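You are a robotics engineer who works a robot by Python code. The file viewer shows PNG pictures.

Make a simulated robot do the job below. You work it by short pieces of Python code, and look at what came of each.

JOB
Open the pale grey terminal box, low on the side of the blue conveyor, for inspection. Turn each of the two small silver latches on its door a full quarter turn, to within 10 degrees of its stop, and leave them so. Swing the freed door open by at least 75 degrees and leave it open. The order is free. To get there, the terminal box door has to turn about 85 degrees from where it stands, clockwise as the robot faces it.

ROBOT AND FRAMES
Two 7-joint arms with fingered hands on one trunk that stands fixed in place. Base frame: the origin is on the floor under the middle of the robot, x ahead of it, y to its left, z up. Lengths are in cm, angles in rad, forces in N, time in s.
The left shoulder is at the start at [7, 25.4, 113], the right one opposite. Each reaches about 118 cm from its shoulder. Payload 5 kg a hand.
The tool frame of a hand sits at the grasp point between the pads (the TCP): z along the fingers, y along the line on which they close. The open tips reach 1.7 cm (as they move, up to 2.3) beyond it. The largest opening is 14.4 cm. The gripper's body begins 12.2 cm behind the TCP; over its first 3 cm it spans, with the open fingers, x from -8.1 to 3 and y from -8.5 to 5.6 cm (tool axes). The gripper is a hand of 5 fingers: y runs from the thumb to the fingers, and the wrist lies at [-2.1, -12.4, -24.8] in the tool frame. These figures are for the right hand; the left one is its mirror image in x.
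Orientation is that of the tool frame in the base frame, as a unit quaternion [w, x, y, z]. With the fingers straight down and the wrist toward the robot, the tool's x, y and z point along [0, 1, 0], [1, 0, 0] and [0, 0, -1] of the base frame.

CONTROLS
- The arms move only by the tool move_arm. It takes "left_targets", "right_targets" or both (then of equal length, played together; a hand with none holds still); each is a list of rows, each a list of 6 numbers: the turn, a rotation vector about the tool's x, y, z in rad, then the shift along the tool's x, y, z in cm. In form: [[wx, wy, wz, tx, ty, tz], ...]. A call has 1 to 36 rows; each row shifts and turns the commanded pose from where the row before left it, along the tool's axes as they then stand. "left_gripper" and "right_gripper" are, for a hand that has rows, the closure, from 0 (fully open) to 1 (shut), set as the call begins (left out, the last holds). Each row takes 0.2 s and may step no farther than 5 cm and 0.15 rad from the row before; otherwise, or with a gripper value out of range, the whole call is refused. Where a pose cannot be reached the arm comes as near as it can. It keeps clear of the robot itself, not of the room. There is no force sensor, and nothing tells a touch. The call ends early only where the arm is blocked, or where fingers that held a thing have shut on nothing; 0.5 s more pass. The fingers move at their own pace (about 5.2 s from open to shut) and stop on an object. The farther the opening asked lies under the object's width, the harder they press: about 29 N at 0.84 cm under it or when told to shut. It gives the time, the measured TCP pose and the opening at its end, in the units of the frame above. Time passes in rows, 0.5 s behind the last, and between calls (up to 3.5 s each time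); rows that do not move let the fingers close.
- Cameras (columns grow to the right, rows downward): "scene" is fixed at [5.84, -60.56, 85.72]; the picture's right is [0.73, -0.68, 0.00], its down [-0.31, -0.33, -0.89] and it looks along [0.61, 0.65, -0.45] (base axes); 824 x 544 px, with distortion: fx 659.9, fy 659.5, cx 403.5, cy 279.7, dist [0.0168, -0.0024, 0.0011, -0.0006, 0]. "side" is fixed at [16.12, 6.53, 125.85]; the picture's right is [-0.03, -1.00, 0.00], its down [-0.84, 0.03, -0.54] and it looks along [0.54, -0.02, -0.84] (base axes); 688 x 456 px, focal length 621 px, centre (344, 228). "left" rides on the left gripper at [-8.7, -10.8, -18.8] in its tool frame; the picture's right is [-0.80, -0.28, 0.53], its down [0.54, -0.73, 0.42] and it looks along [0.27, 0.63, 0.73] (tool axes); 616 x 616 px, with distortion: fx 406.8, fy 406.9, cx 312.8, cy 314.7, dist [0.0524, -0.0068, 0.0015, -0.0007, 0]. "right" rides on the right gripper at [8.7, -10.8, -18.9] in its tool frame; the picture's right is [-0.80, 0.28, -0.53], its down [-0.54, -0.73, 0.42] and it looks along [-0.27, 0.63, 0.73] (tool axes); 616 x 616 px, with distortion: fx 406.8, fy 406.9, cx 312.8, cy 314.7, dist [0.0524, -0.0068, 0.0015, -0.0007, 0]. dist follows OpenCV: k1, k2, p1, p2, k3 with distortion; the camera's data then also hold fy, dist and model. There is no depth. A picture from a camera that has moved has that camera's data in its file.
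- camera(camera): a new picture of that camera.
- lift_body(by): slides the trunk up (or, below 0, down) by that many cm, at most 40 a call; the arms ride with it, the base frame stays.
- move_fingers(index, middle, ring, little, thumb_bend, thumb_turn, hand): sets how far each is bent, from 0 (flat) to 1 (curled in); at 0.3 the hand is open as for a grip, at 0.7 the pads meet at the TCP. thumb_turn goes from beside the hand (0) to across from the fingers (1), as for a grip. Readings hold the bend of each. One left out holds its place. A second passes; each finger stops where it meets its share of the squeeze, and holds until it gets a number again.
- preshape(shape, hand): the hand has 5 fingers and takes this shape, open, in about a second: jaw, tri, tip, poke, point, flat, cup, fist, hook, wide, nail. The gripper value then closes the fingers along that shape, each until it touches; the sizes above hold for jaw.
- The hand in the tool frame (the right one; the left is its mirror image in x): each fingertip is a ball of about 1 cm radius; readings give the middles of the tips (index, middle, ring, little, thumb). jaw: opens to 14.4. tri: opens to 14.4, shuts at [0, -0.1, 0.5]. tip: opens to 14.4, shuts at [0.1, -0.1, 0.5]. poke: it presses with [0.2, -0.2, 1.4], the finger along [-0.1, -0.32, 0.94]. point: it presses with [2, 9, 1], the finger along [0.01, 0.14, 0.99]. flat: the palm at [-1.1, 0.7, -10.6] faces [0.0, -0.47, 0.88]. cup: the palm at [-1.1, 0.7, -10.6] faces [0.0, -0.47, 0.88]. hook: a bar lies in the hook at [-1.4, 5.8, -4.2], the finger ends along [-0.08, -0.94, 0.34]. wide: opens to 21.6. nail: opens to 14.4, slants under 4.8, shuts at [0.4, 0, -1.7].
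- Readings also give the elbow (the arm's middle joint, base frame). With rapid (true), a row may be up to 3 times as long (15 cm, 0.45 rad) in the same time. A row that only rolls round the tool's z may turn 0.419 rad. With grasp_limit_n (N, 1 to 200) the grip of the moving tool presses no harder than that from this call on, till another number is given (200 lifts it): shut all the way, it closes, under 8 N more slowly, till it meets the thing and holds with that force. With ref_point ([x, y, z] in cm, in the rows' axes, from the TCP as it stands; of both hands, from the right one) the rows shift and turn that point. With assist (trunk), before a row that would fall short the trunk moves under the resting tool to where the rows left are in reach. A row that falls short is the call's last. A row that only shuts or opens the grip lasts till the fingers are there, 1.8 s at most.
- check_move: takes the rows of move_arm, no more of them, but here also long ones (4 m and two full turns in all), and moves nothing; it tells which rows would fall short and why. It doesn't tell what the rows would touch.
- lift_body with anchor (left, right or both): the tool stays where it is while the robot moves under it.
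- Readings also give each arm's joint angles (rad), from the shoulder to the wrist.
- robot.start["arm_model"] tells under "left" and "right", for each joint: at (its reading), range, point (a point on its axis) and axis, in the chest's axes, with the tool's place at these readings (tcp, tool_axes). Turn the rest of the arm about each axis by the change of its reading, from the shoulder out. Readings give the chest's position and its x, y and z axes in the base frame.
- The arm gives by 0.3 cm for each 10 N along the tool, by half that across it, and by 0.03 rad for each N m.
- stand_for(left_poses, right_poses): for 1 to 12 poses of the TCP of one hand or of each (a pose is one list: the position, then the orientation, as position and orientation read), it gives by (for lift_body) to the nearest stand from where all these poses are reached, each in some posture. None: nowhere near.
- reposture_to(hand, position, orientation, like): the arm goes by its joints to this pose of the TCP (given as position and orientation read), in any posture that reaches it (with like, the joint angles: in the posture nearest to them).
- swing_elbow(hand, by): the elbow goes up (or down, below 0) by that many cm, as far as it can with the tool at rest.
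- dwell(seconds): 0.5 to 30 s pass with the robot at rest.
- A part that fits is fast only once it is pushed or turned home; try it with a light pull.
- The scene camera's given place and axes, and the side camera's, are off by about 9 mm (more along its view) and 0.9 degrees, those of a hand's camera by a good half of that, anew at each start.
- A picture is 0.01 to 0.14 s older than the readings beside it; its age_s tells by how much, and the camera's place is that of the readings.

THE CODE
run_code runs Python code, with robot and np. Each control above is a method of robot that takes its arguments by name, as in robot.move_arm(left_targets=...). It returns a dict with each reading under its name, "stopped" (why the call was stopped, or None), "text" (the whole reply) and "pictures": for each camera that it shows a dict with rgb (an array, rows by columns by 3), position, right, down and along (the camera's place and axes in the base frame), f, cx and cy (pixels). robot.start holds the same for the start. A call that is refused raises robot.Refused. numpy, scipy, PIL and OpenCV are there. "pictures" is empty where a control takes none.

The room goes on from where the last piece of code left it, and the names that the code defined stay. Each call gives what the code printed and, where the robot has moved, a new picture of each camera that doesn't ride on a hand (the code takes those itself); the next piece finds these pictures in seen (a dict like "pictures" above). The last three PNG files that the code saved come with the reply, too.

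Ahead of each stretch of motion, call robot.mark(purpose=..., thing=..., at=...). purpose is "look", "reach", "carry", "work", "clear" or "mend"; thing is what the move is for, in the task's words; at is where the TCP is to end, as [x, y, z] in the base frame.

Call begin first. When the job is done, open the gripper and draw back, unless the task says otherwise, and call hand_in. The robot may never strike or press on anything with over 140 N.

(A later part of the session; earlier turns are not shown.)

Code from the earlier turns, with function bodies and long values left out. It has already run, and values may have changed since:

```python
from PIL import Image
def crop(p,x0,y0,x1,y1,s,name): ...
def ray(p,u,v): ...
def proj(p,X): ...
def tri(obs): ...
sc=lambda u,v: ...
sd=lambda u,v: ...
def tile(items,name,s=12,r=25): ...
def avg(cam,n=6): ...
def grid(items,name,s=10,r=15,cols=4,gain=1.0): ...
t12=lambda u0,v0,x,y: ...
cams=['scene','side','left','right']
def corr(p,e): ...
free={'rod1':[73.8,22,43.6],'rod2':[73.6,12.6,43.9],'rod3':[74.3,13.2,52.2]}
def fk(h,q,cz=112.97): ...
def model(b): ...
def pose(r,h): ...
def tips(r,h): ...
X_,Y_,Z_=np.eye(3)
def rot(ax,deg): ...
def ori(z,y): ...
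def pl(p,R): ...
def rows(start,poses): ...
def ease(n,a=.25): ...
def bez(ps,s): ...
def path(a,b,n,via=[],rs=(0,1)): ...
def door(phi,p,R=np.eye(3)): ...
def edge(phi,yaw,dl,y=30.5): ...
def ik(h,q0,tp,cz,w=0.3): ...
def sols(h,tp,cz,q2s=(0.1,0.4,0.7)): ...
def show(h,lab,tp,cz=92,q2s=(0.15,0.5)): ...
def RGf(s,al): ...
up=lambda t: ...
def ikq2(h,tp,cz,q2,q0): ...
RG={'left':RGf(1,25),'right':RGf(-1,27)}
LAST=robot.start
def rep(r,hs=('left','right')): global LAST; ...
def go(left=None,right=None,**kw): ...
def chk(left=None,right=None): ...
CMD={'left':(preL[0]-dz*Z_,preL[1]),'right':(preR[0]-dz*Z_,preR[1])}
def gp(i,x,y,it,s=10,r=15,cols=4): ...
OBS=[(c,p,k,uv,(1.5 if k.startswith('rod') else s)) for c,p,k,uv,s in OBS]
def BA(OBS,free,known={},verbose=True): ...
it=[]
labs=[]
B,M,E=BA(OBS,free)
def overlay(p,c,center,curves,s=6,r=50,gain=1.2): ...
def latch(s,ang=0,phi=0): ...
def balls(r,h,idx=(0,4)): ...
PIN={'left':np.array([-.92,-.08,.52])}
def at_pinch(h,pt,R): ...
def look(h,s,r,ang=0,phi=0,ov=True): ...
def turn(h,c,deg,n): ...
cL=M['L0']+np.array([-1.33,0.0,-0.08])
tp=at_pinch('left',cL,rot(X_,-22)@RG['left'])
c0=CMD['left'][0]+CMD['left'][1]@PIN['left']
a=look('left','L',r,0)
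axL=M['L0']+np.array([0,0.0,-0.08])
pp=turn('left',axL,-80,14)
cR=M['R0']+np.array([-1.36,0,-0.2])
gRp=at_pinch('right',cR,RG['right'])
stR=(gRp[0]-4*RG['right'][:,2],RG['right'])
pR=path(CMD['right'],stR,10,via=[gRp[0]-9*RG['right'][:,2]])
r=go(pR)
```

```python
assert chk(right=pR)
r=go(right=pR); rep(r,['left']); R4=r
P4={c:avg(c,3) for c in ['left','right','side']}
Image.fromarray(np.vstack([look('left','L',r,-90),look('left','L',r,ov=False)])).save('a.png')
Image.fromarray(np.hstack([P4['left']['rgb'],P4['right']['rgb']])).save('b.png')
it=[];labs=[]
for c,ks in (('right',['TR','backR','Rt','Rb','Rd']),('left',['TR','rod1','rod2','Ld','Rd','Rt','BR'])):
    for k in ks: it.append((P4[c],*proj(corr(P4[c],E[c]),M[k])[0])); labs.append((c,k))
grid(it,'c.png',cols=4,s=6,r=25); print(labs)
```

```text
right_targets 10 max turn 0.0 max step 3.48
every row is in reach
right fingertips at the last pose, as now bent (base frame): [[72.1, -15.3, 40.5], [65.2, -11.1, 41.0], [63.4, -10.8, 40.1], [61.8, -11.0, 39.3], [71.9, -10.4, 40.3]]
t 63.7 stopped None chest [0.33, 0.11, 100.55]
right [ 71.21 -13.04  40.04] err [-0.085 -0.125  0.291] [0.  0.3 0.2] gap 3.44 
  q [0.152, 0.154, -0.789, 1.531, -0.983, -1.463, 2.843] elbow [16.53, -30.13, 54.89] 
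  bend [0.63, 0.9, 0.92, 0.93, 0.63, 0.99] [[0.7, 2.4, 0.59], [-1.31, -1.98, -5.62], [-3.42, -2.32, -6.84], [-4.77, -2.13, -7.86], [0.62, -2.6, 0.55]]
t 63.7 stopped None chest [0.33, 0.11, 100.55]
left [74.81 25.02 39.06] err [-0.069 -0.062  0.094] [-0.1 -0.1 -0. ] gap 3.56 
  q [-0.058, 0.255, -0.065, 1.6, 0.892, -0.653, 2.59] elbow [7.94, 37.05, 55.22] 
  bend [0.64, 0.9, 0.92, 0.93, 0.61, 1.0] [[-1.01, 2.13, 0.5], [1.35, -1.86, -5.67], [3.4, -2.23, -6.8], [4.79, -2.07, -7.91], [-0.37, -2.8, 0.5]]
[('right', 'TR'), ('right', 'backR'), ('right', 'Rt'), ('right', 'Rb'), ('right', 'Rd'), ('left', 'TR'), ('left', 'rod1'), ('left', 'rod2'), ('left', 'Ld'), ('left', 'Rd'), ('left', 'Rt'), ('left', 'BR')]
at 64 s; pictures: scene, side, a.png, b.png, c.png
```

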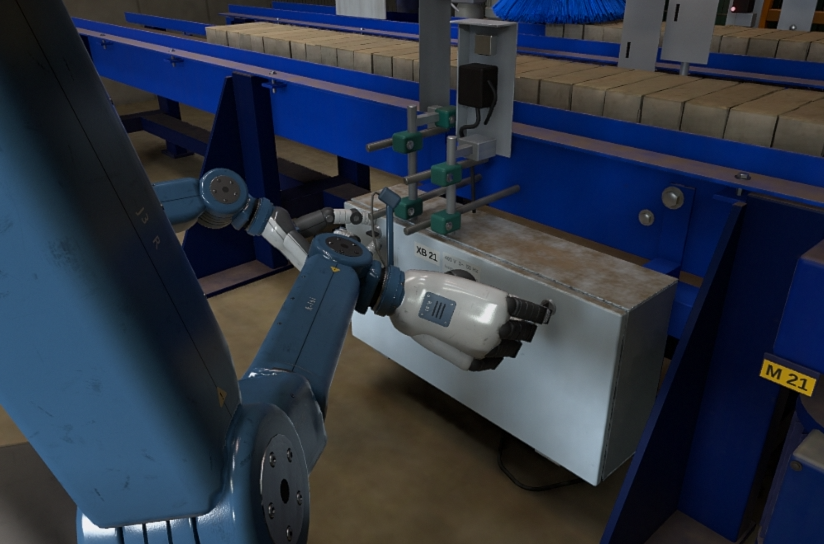

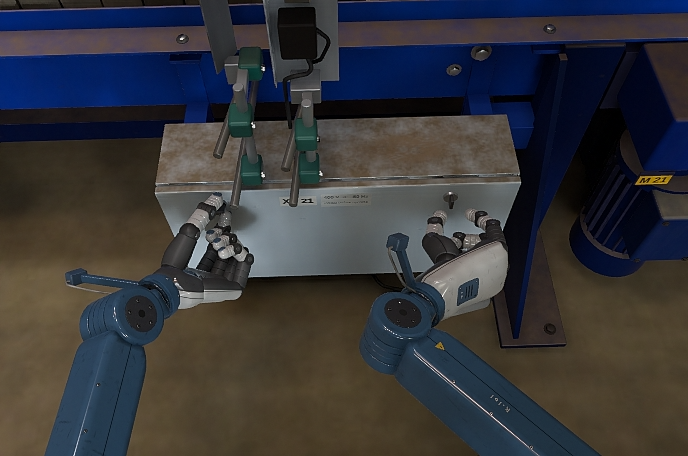

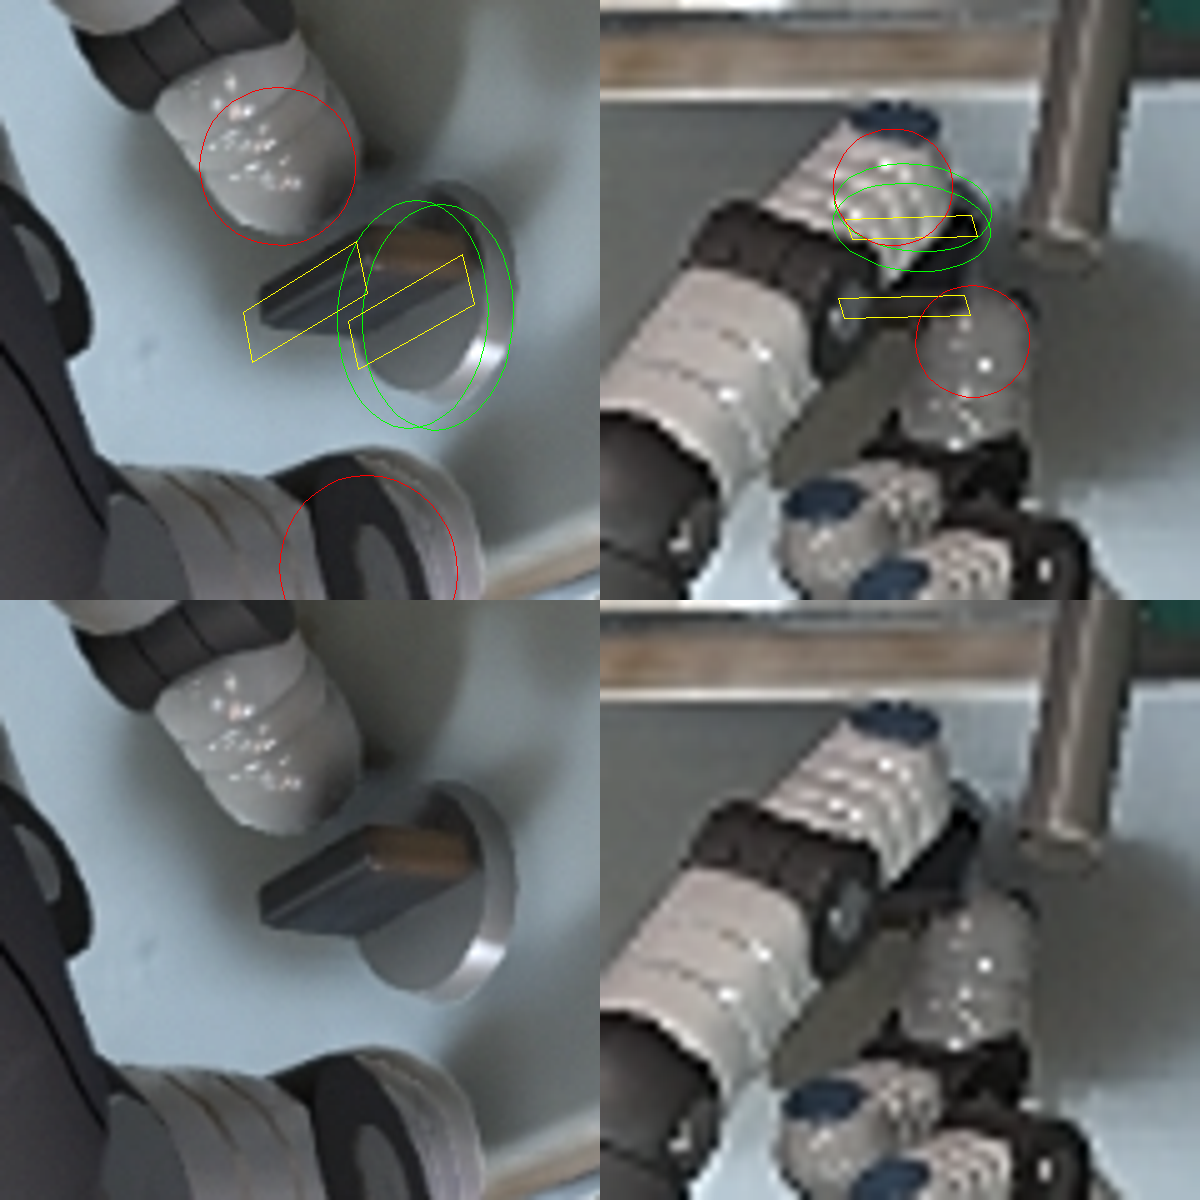

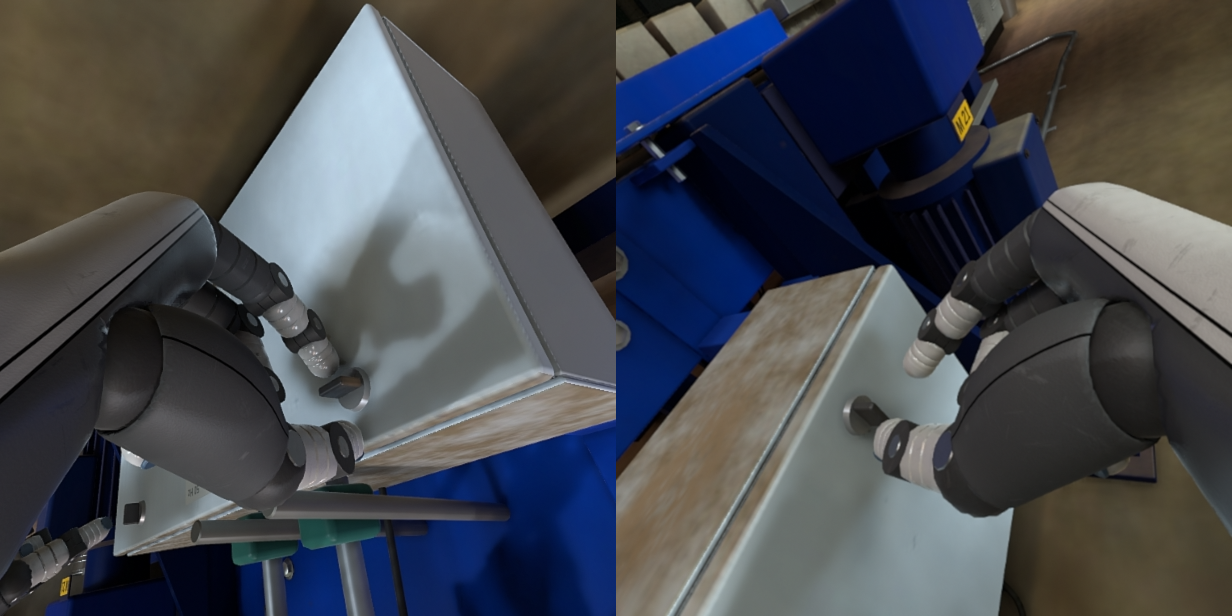

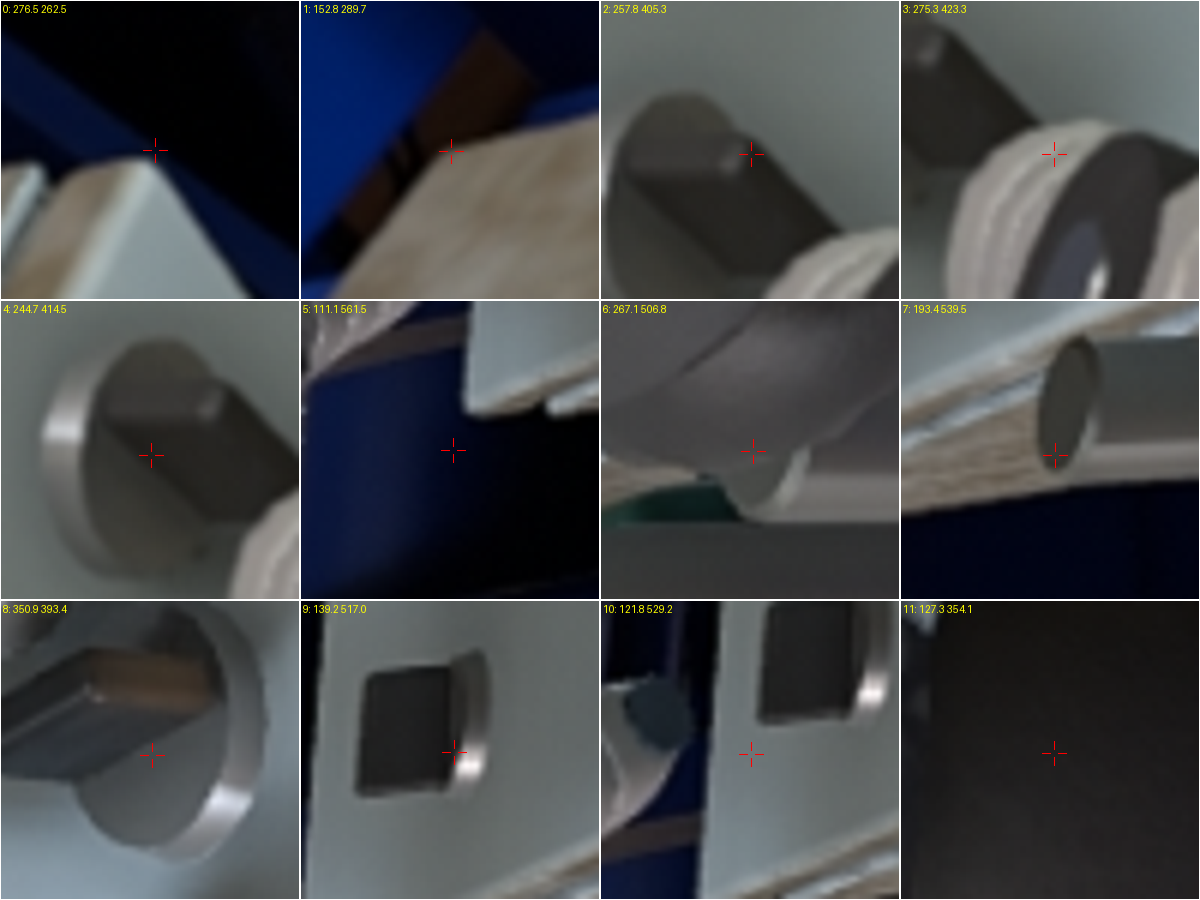

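```python
for i,(x,y),sg in [(0,(147,158),1.0),(1,(449,153),.7),(2,(737,153),.7),(4,(140,457),1.0),(5,(463,416),.7),(7,(1068,403),1.5),(8,(170,728),1.0),(9,(464,719),.8),(10,(757,723),.7)]:
    OBS.append((labs[i][0],it[i][0],labs[i][1],gp(i,x,y,it,s=6,r=25),sg))
OBS.append(('left',P4['left'],'Rb',gp(9,364,673,it,s=6,r=25),.7))
OBS.append(('left',P4['left'],'BL',(365.5,2.0),1.5))
B,M,E=BA(OBS,free)
cR=M['R0']+np.array([-1.36,0,-0.2])
chk(right=[at_pinch('right',cR,rot(X_,a)@RG['right']) for a in (0,-20,-50,-80,-105,-115)])
chk(right=[at_pinch('right',cR,rot(X_,a)@RG['right']) for a in (0,20,50,80,105,115)])
a=overlay(P4['right'],'right',(M['Rc']+tips(R4,'right')[0])/2,latch('R')+balls(R4,'right'),s=5,r=60)
b=overlay(P4['side'],'side',M['Rc'],latch('R')+balls(R4,'right'),s=10,r=30)
c=overlay(P4['left'],'left',M['Rc']-X_,latch('R')+balls(R4,'right'),s=10,r=30)
d=overlay(P4['left'],'left',M['Lc'],latch('L',-90)+balls(R4,'left'),s=5,r=60)
Image.fromarray(np.vstack([np.hstack([a,b]),np.hstack([c,d])])).save('a.png')
```

```text
cost 26.417149281832724 115
{'x': (77.125, 0.078), 'y': (5.819, 0.063), 'z': (41.936, 0.092), 'yaw': (0.001, 0.002), 'W': (60.343, 0.148), 'H': (30.164, 0.131), 'D': (14.842, 0.083), 'lyL': (20.26, 0.06), 'lyR': (-18.752, 0.064), 'lzL': (3.211, 0.057), 'lzR': (3.249, 0.051), 'lp': (2.032, 0.028), 'lh': (1.053, 0.024), 'dW': (0.099, 0.047), 'dz': (0.24, 0.066)}
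scene [-0.003 -0.018  0.006  0.278  0.088 -1.503]
side [-0.001 -0.005  0.001  0.065  0.176  1.067]
left [-0.007 -0.002 -0.003 -0.075 -0.002 -0.468]
right [-0.     0.    -0.001  0.233  0.287  0.213]
L0 [77.103 26.079 38.724]
R0 [ 77.146 -12.933  38.687]
TL [77.092 35.991 41.936]
BR [ 77.158 -24.352  11.772]
rod1 [72.637 22.514 43.805]
rod2 [72.606 13.199 43.875]
rod3 [73.254 13.666 52.437]
right_targets 6 max turn 0.524 max step 4.23
every row is in reach
right fingertips at the last pose, as now bent (base frame): [[75.7, -12.3, 41.0], [69.2, -13.3, 36.7], [67.2, -14.6, 37.0], [65.6, -15.2, 37.5], [75.5, -14.5, 36.6]]
right_targets 6 max turn 0.524 max step 4.23
every row is in reach
right fingertips at the last pose, as now bent (base frame): [[75.7, -11.7, 36.7], [69.3, -14.4, 40.2], [67.2, -13.3, 41.0], [65.6, -12.5, 41.2], [75.6, -13.6, 41.2]]
at 64 s; pictures: scene, side, a.png
```

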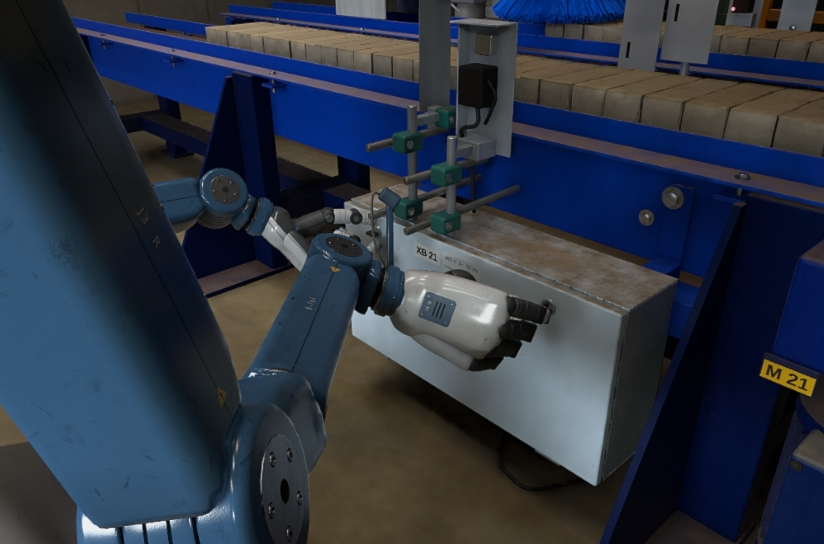

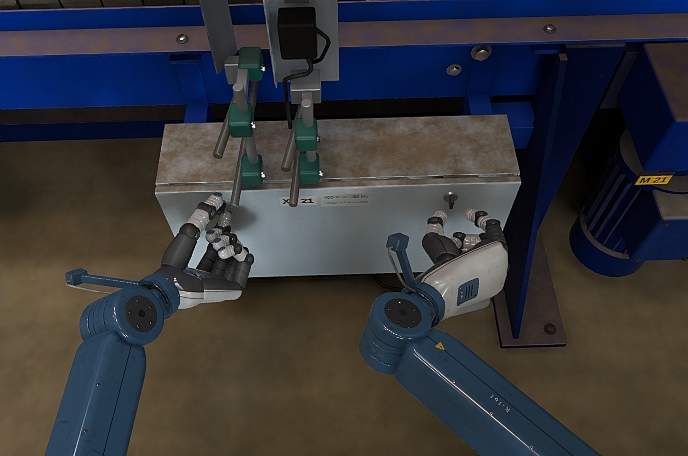

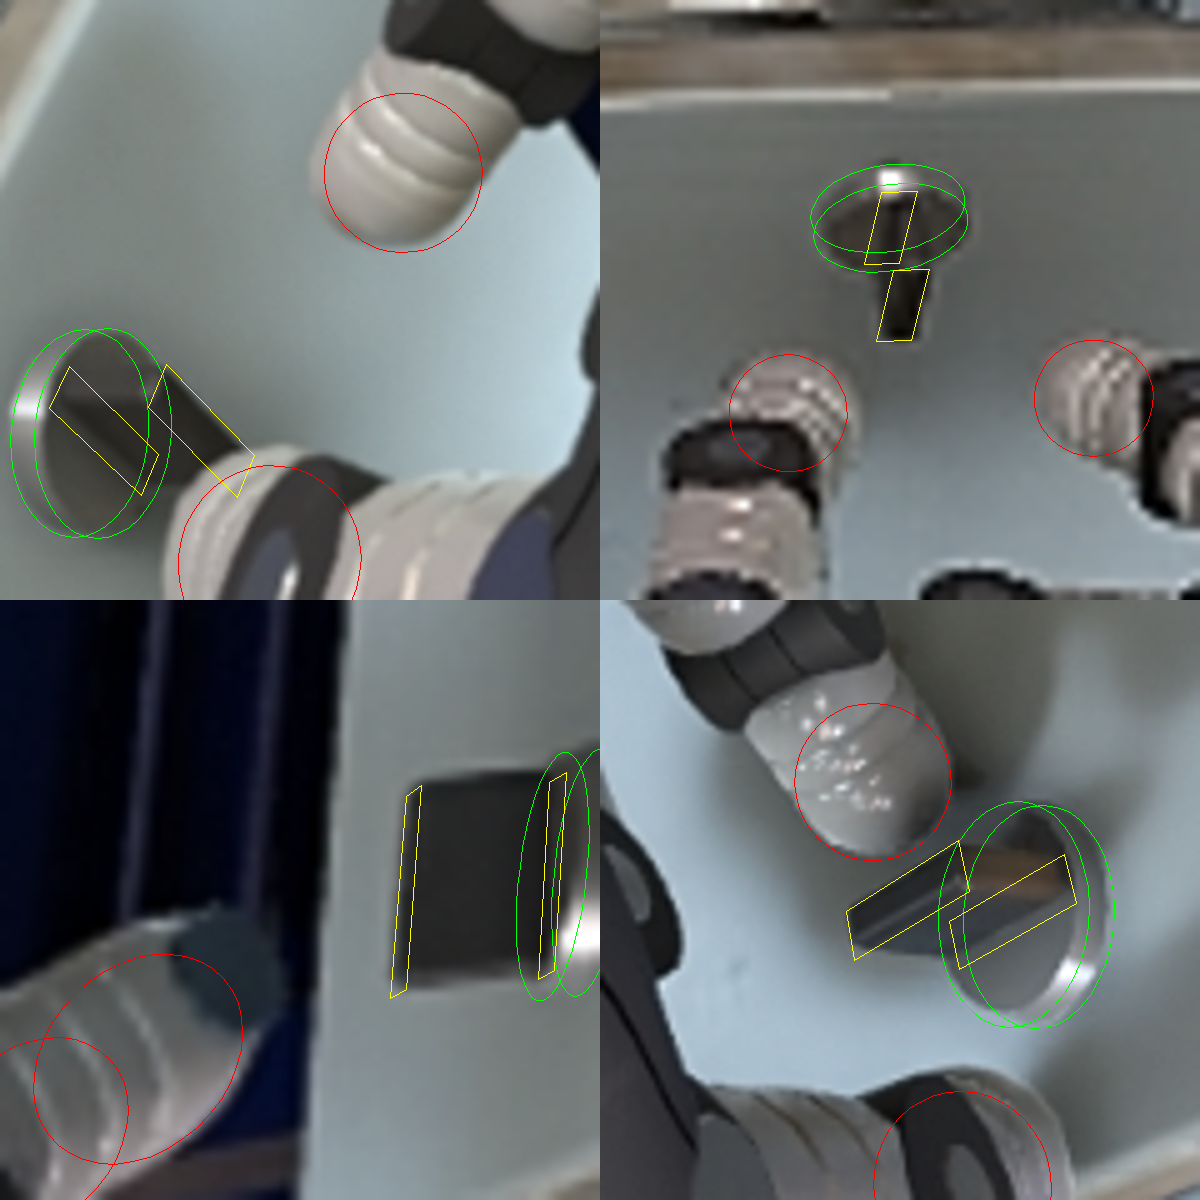

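```python
PIN['right']=np.array([.92,-.08,.35])
RG['right']=RGf(-1,27)@rot(X_,7)
cR=M['R0']+np.array([-1.36,0.1,-0.22])
ok=chk(right=[at_pinch('right',cR,rot(X_,a)@RG['right']) for a in (0,20,50,80,105,115)]) and chk(right=[at_pinch('right',cR,rot(X_,a)@RG['right']) for a in (0,25,0,-50,-80,-105,-115)])
if ok:
    tp=at_pinch('right',cR,RG['right'])
    robot.mark(purpose='reach',thing='right silver latch',at=tp[0].round(1).tolist())
    r=go(right=path(CMD['right'],tp,6)); print(tips(r,'right')[[0,4]]-M['R0'])
    a=look('right','R',r)
    if np.linalg.norm(pose(r,'right')[0]-CMD['right'][0])<.55:
        r=robot.move_fingers(hand='right',index=0.76,thumb_bend=0.76); rep(r,['right'])
    b=look('right','R',r); print(tips(r,'right')[[0,4]]-M['R0'])
    Image.fromarray(np.vstack([a,b])).save('a.png')
```

```text
right_targets 6 max turn 0.524 max step 4.25
every row is in reach
right fingertips at the last pose, as now bent (base frame): [[76.1, -11.6, 36.7], [69.2, -14.1, 39.4], [67.1, -13.0, 40.1], [65.5, -12.2, 40.2], [75.4, -13.8, 41.1]]
right_targets 7 max turn 0.873 max step 4.25
every row is in reach
right fingertips at the last pose, as now bent (base frame): [[76.1, -12.2, 40.9], [69.1, -12.7, 37.3], [67.1, -13.9, 37.7], [65.5, -14.5, 38.3], [75.3, -14.2, 36.5]]
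t 65.4 stopped None chest [0.28, -0.02, 100.58]
right [ 74.6  -13.17  37.96] err [-0.467 -0.215  0.16 ] [-0.1 -0.2 -0.2] gap 3.27 
  q [0.188, 0.195, -0.787, 1.477, -0.911, -1.306, 2.882] elbow [18.24, -31.92, 55.31] 
  bend [0.64, 0.9, 0.92, 0.93, 0.63, 0.99] [[0.88, 2.19, 0.46], [-1.31, -1.98, -5.62], [-3.42, -2.32, -6.84], [-4.77, -2.13, -7.86], [0.62, -2.6, 0.55]]
[[-1.511 -2.357 -0.262]
 [-2.052  2.41  -0.283]]
t 66.7 stopped None chest [0.39, 0.16, 100.6]
right [ 74.67 -12.76  37.97] err [-0.397  0.195  0.17 ] [-0.1  0.2 -0.1] gap 1.05 
  q [0.19, 0.188, -0.789, 1.473, -0.908, -1.306, 2.88] elbow [18.13, -31.61, 55.73] 
  bend [0.68, 0.9, 0.92, 0.93, 0.71, 1.0] [[1.03, 1.82, 0.35], [-1.31, -1.98, -5.62], [-3.42, -2.32, -6.84], [-4.77, -2.13, -7.86], [0.87, -0.94, 0.34]]
[[-1.503 -1.592 -0.059]
 [-1.877  1.147 -0.046]]
at 67 s; pictures: scene, side, a.png
```

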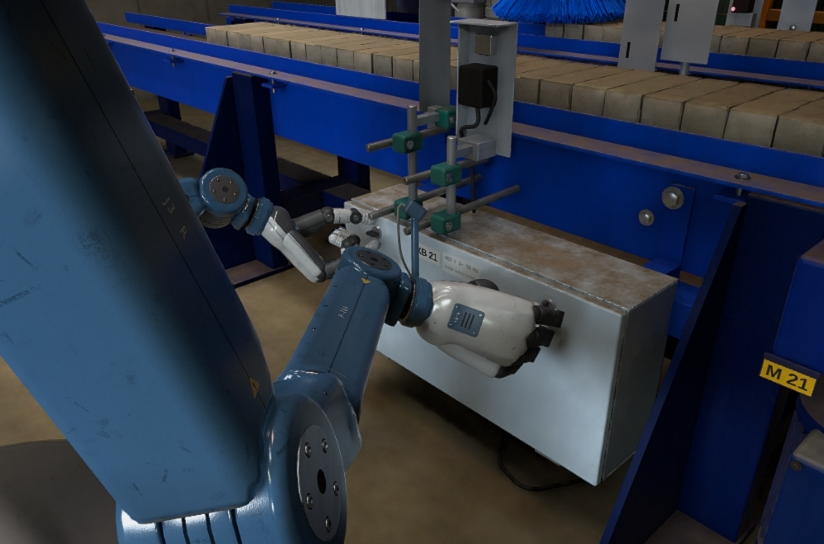

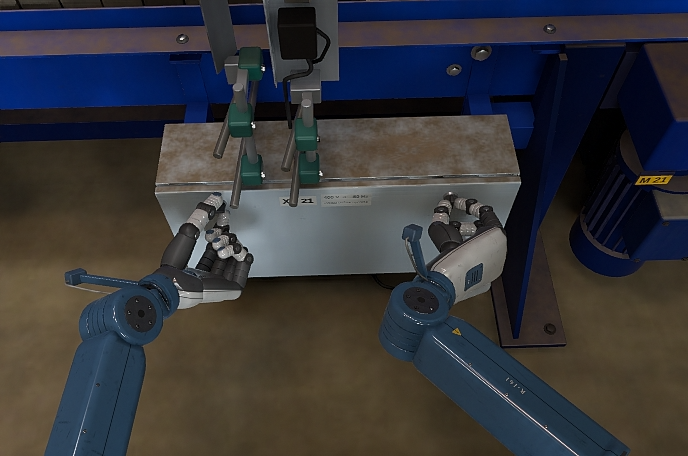

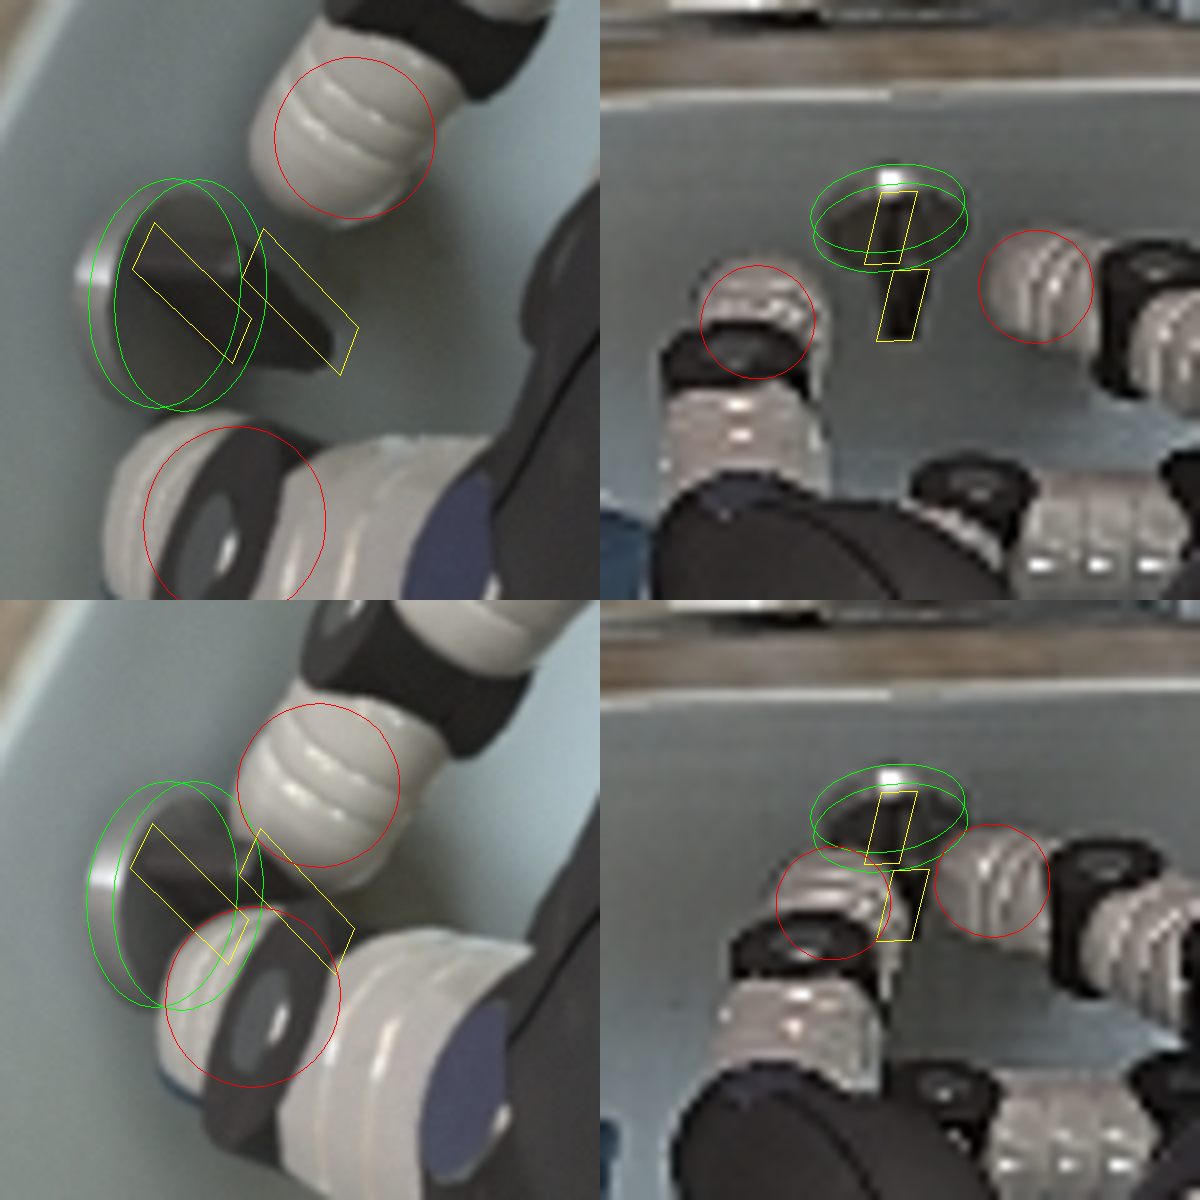

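```python
print(LAST['text'])
r=robot.dwell(seconds=0.5); rep(r,['right']); print(tips(r,'right')[[0,4]]-M['R0'])
P5={c:avg(c,3) for c in cams}
c=overlay(P5['left'],'left',M['Rc']-X_,[],s=6,r=50)
d=overlay(P5['scene'],'scene',M['Rc'],[],s=6,r=50,gain=1.6)
Image.fromarray(np.vstack([look('right','R',r,ov=False),np.hstack([c,d])])).save('a.png')
```

```text
t: 66.7
left_position: [74.8, 25.16, 39.07]
left_orientation: [-0.352, 0.434, -0.52, 0.646]
left_finger_gap: 3.43
left_shape: fingers
left_bend: [0.65, 0.9, 0.92, 0.93, 0.62, 1.0]
left_fingertips: [[-1.03, 1.97, 0.53], [1.35, -1.86, -5.67], [3.4, -2.23, -6.8], [4.79, -2.07, -7.91], [-0.37, -2.8, 0.5]]
left_joint angles: [-0.059, 0.255, -0.065, 1.604, 0.892, -0.654, 2.592]
left_elbow: [7.79, 37.03, 55.34]
right_position: [74.67, -12.76, 37.97]
right_orientation: [-0.051, 0.852, 0.031, 0.52]
right_finger_gap: 1.05
right_shape: fingers
right_bend: [0.68, 0.9, 0.92, 0.93, 0.71, 1.0]
right_fingertips: [[1.03, 1.82, 0.35], [-1.31, -1.98, -5.62], [-3.42, -2.32, -6.84], [-4.77, -2.13, -7.86], [0.87, -0.94, 0.34]]
right_joint angles: [0.19, 0.188, -0.789, 1.473, -0.908, -1.306, 2.88]
right_elbow: [18.13, -31.61, 55.73]
trunk travel left (down, up): [-10.4, 83.6]
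chest position: [0.39, 0.16, 100.6]
chest axes: [[1.0, 0.0003, -0.0036], [-0.0003, 1.0, -0.001], [0.0036, 0.001, 1.0]]
t 67.2 stopped None chest [0.38, 0.15, 100.61]
right [ 74.67 -12.75  37.97] err [-0.397  0.205  0.17 ] [-0.1  0.1 -0.1] gap 1.05 
  q [0.19, 0.188, -0.789, 1.473, -0.908, -1.306, 2.88] elbow [18.13, -31.61, 55.73] 
  bend [0.68, 0.9, 0.92, 0.93, 0.71, 1.0] [[1.03, 1.82, 0.35], [-1.31, -1.98, -5.62], [-3.42, -2.32, -6.84], [-4.77, -2.13, -7.86], [0.87, -0.94, 0.34]]
[[-1.501 -1.58  -0.055]
 [-1.88   1.158 -0.046]]
at 67 s; pictures: scene, side, a.png
```

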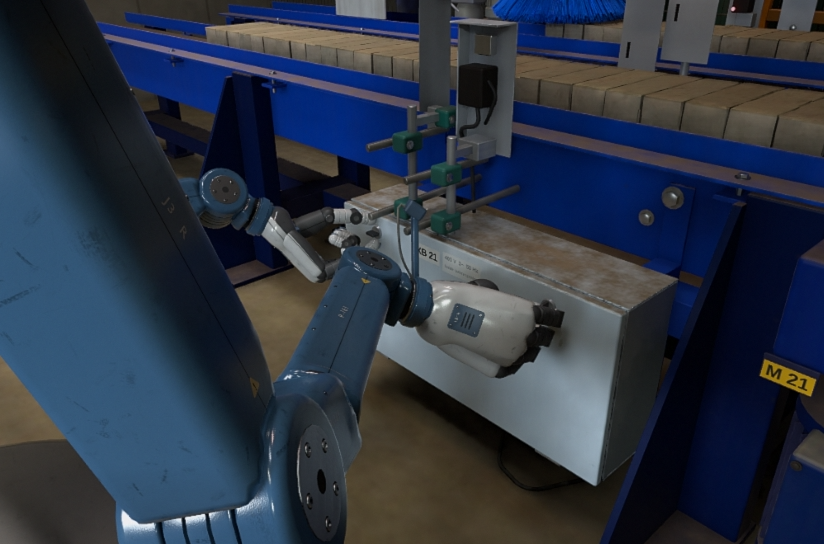

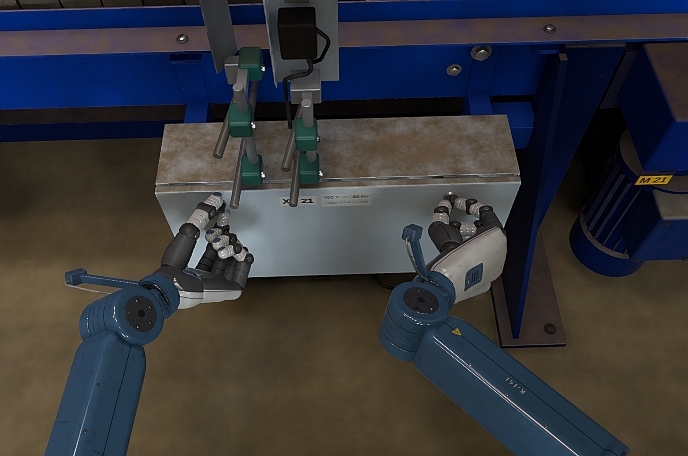

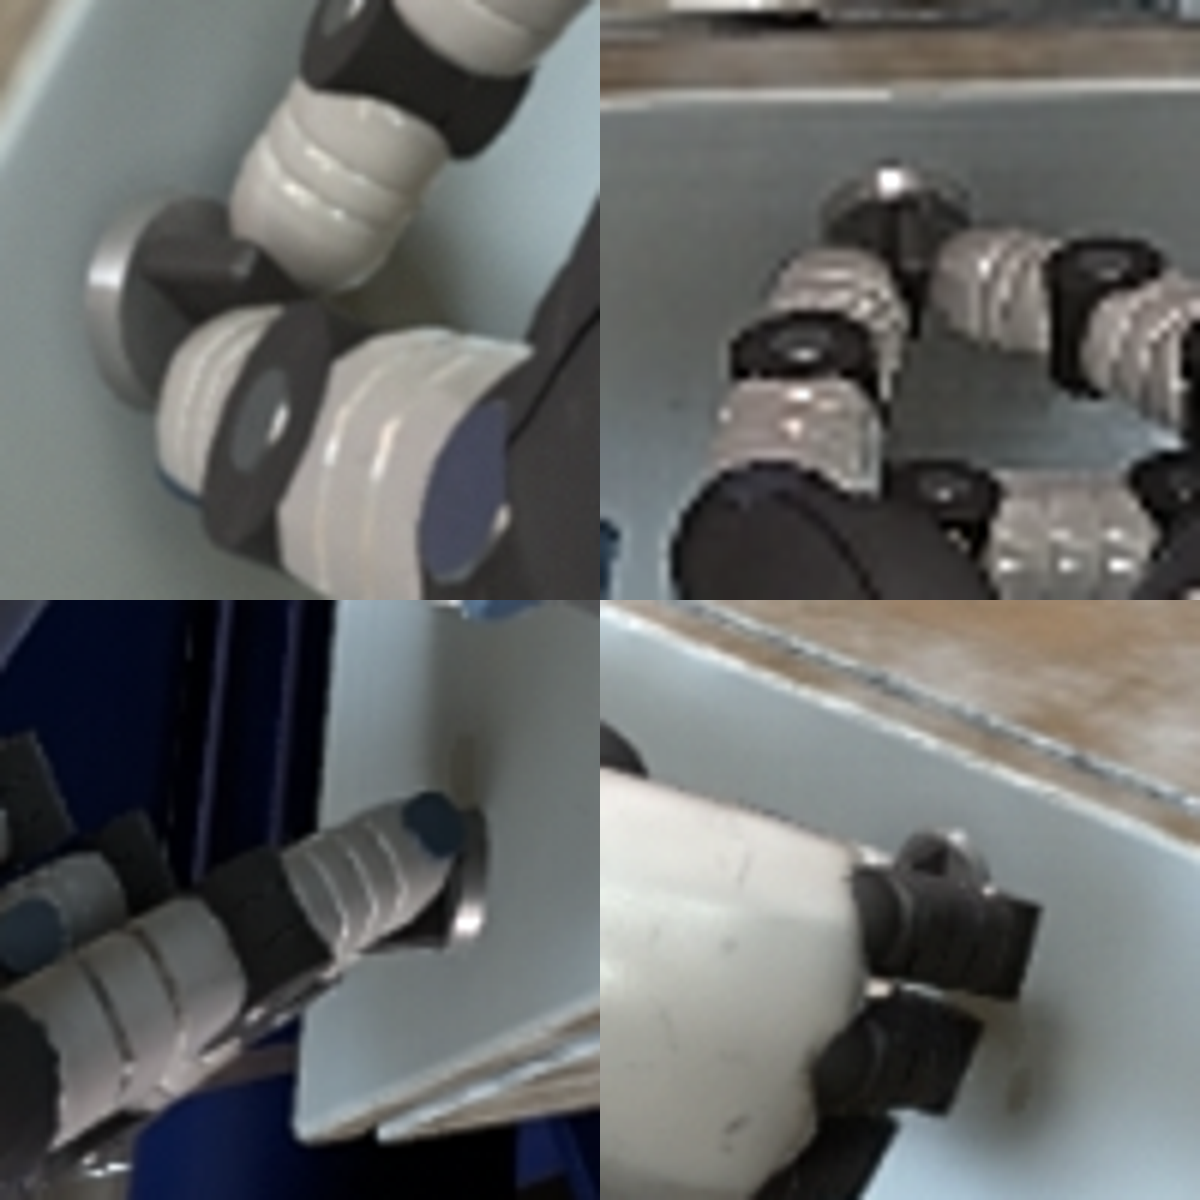

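```python
RG['right']=RGf(-1,27)
PIN['right']=np.array([.95,0.05,.35])
cR=M['R0']+np.array([-1.5,0.05,-0.18])
tp=at_pinch('right',cR,RG['right'])
robot.mark(purpose='work',thing='right silver latch',at=tp[0].round(1).tolist())
r=go(right=path(CMD['right'],tp,3)); print(tips(r,'right')[[0,4]]-M['R0'])
if r['right_finger_gap']>0.9:
    r=robot.move_fingers(hand='right',index=0.76,thumb_bend=0.76); rep(r,['right']); print(tips(r,'right')[[0,4]]-M['R0'])
a=look('right','R',r,ov=False)
if r['right_finger_gap']<0.95:
    r=go(right=turn('right',cR,30,6)); print((tips(r,'right')[[0,4]]-M['R0'])@rot(X_,30))
Image.fromarray(np.vstack([a,look('right','R',r,0)])).save('a.png')
```

```text
t 68.0 stopped None chest [0.47, 0.13, 100.56]
right [ 74.73 -12.44  37.89] err [-0.172  0.393  0.071] [0.1 0.5 0.3] gap 0.9 
  q [0.213, 0.115, -0.782, 1.395, -0.976, -1.408, 2.889] elbow [19.41, -28.4, 55.72] 
  bend [0.67, 0.9, 0.92, 0.93, 0.71, 1.0] [[1.03, 1.82, 0.35], [-1.31, -1.98, -5.62], [-3.42, -2.32, -6.84], [-4.77, -2.13, -7.86], [0.87, -0.65, 0.22]]
[[-1.62  -1.324 -0.047]
 [-1.822  1.145 -0.125]]
t 69.5 stopped None chest [0.38, 0.1, 100.7]
right [ 74.77 -12.22  38.14] err [-0.132  0.276  0.204] [-0.3  0.2  0. ] gap 0.9 
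  q [0.134, 0.161, -0.632, 1.587, -0.632, -1.206, 3.0] elbow [15.87, -30.58, 55.04] 
  bend [0.68, 0.9, 0.92, 0.93, 0.71, 1.0] [[1.08, 1.7, 0.42], [-1.31, -1.98, -5.62], [-3.42, -2.32, -6.84], [-4.77, -2.13, -7.86], [0.62, -0.72, 0.32]]
[[-1.511 -1.352 -0.05 ]
 [-1.807  1.066 -0.429]]
at 69 s; pictures: scene, side, a.png
```

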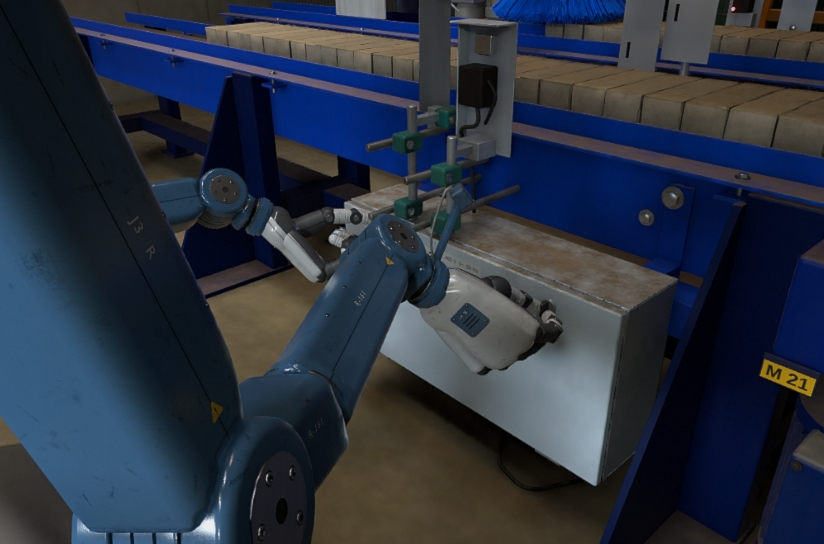

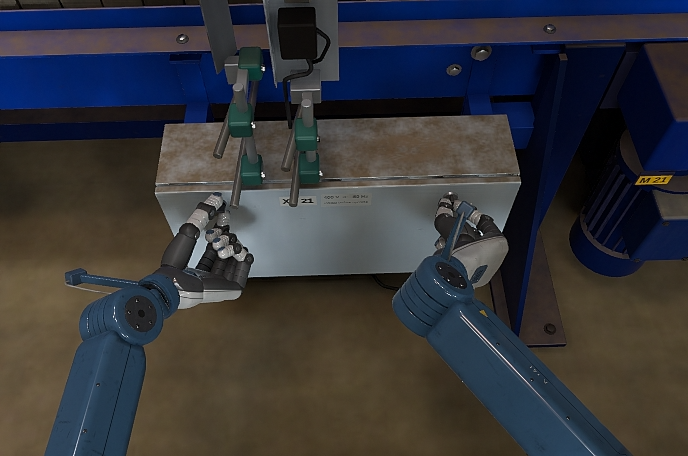

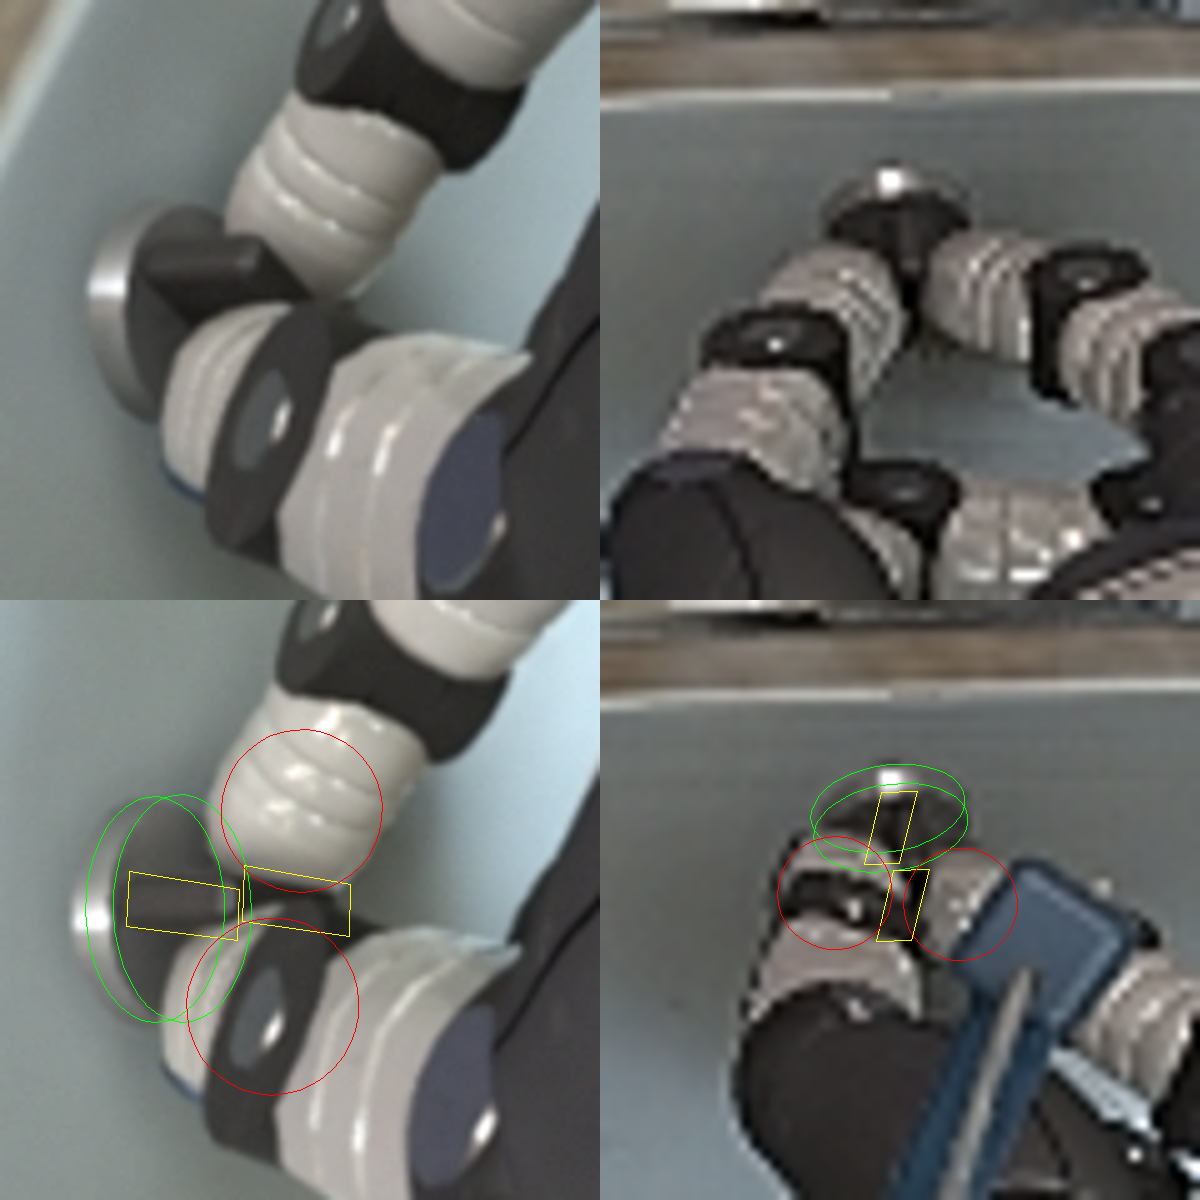

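```python
pp=turn('right',cR,-68,11)
robot.mark(purpose='work',thing='right silver latch',at=turn('right',cR,-135,2)[-1][0].round(1).tolist())
r=go(right=pp); print((tips(r,'right')[[0,4]]-M['R0'])@rot(X_,-38))
Image.fromarray(np.vstack([look('right','R',r,-20),look('right','R',r,ov=False)])).save('a.png')
```

```text
t 72.0 stopped None chest [0.39, 0.04, 100.59]
right [ 74.75 -13.28  37.72] err [-0.152 -0.013 -0.214] [ 0.1  0.6 -0. ] gap 0.81 
  q [0.321, 0.059, -0.962, 1.038, -1.323, -1.614, 2.721] elbow [23.46, -25.32, 56.68] 
  bend [0.68, 0.9, 0.92, 0.93, 0.71, 0.99] [[1.02, 1.68, 0.36], [-1.31, -1.98, -5.62], [-3.42, -2.32, -6.84], [-4.77, -2.13, -7.86], [0.84, -0.59, 0.16]]
[[-1.595 -1.355 -0.24 ]
 [-1.87   0.914 -0.303]]
at 72 s; pictures: scene, side, a.png
```

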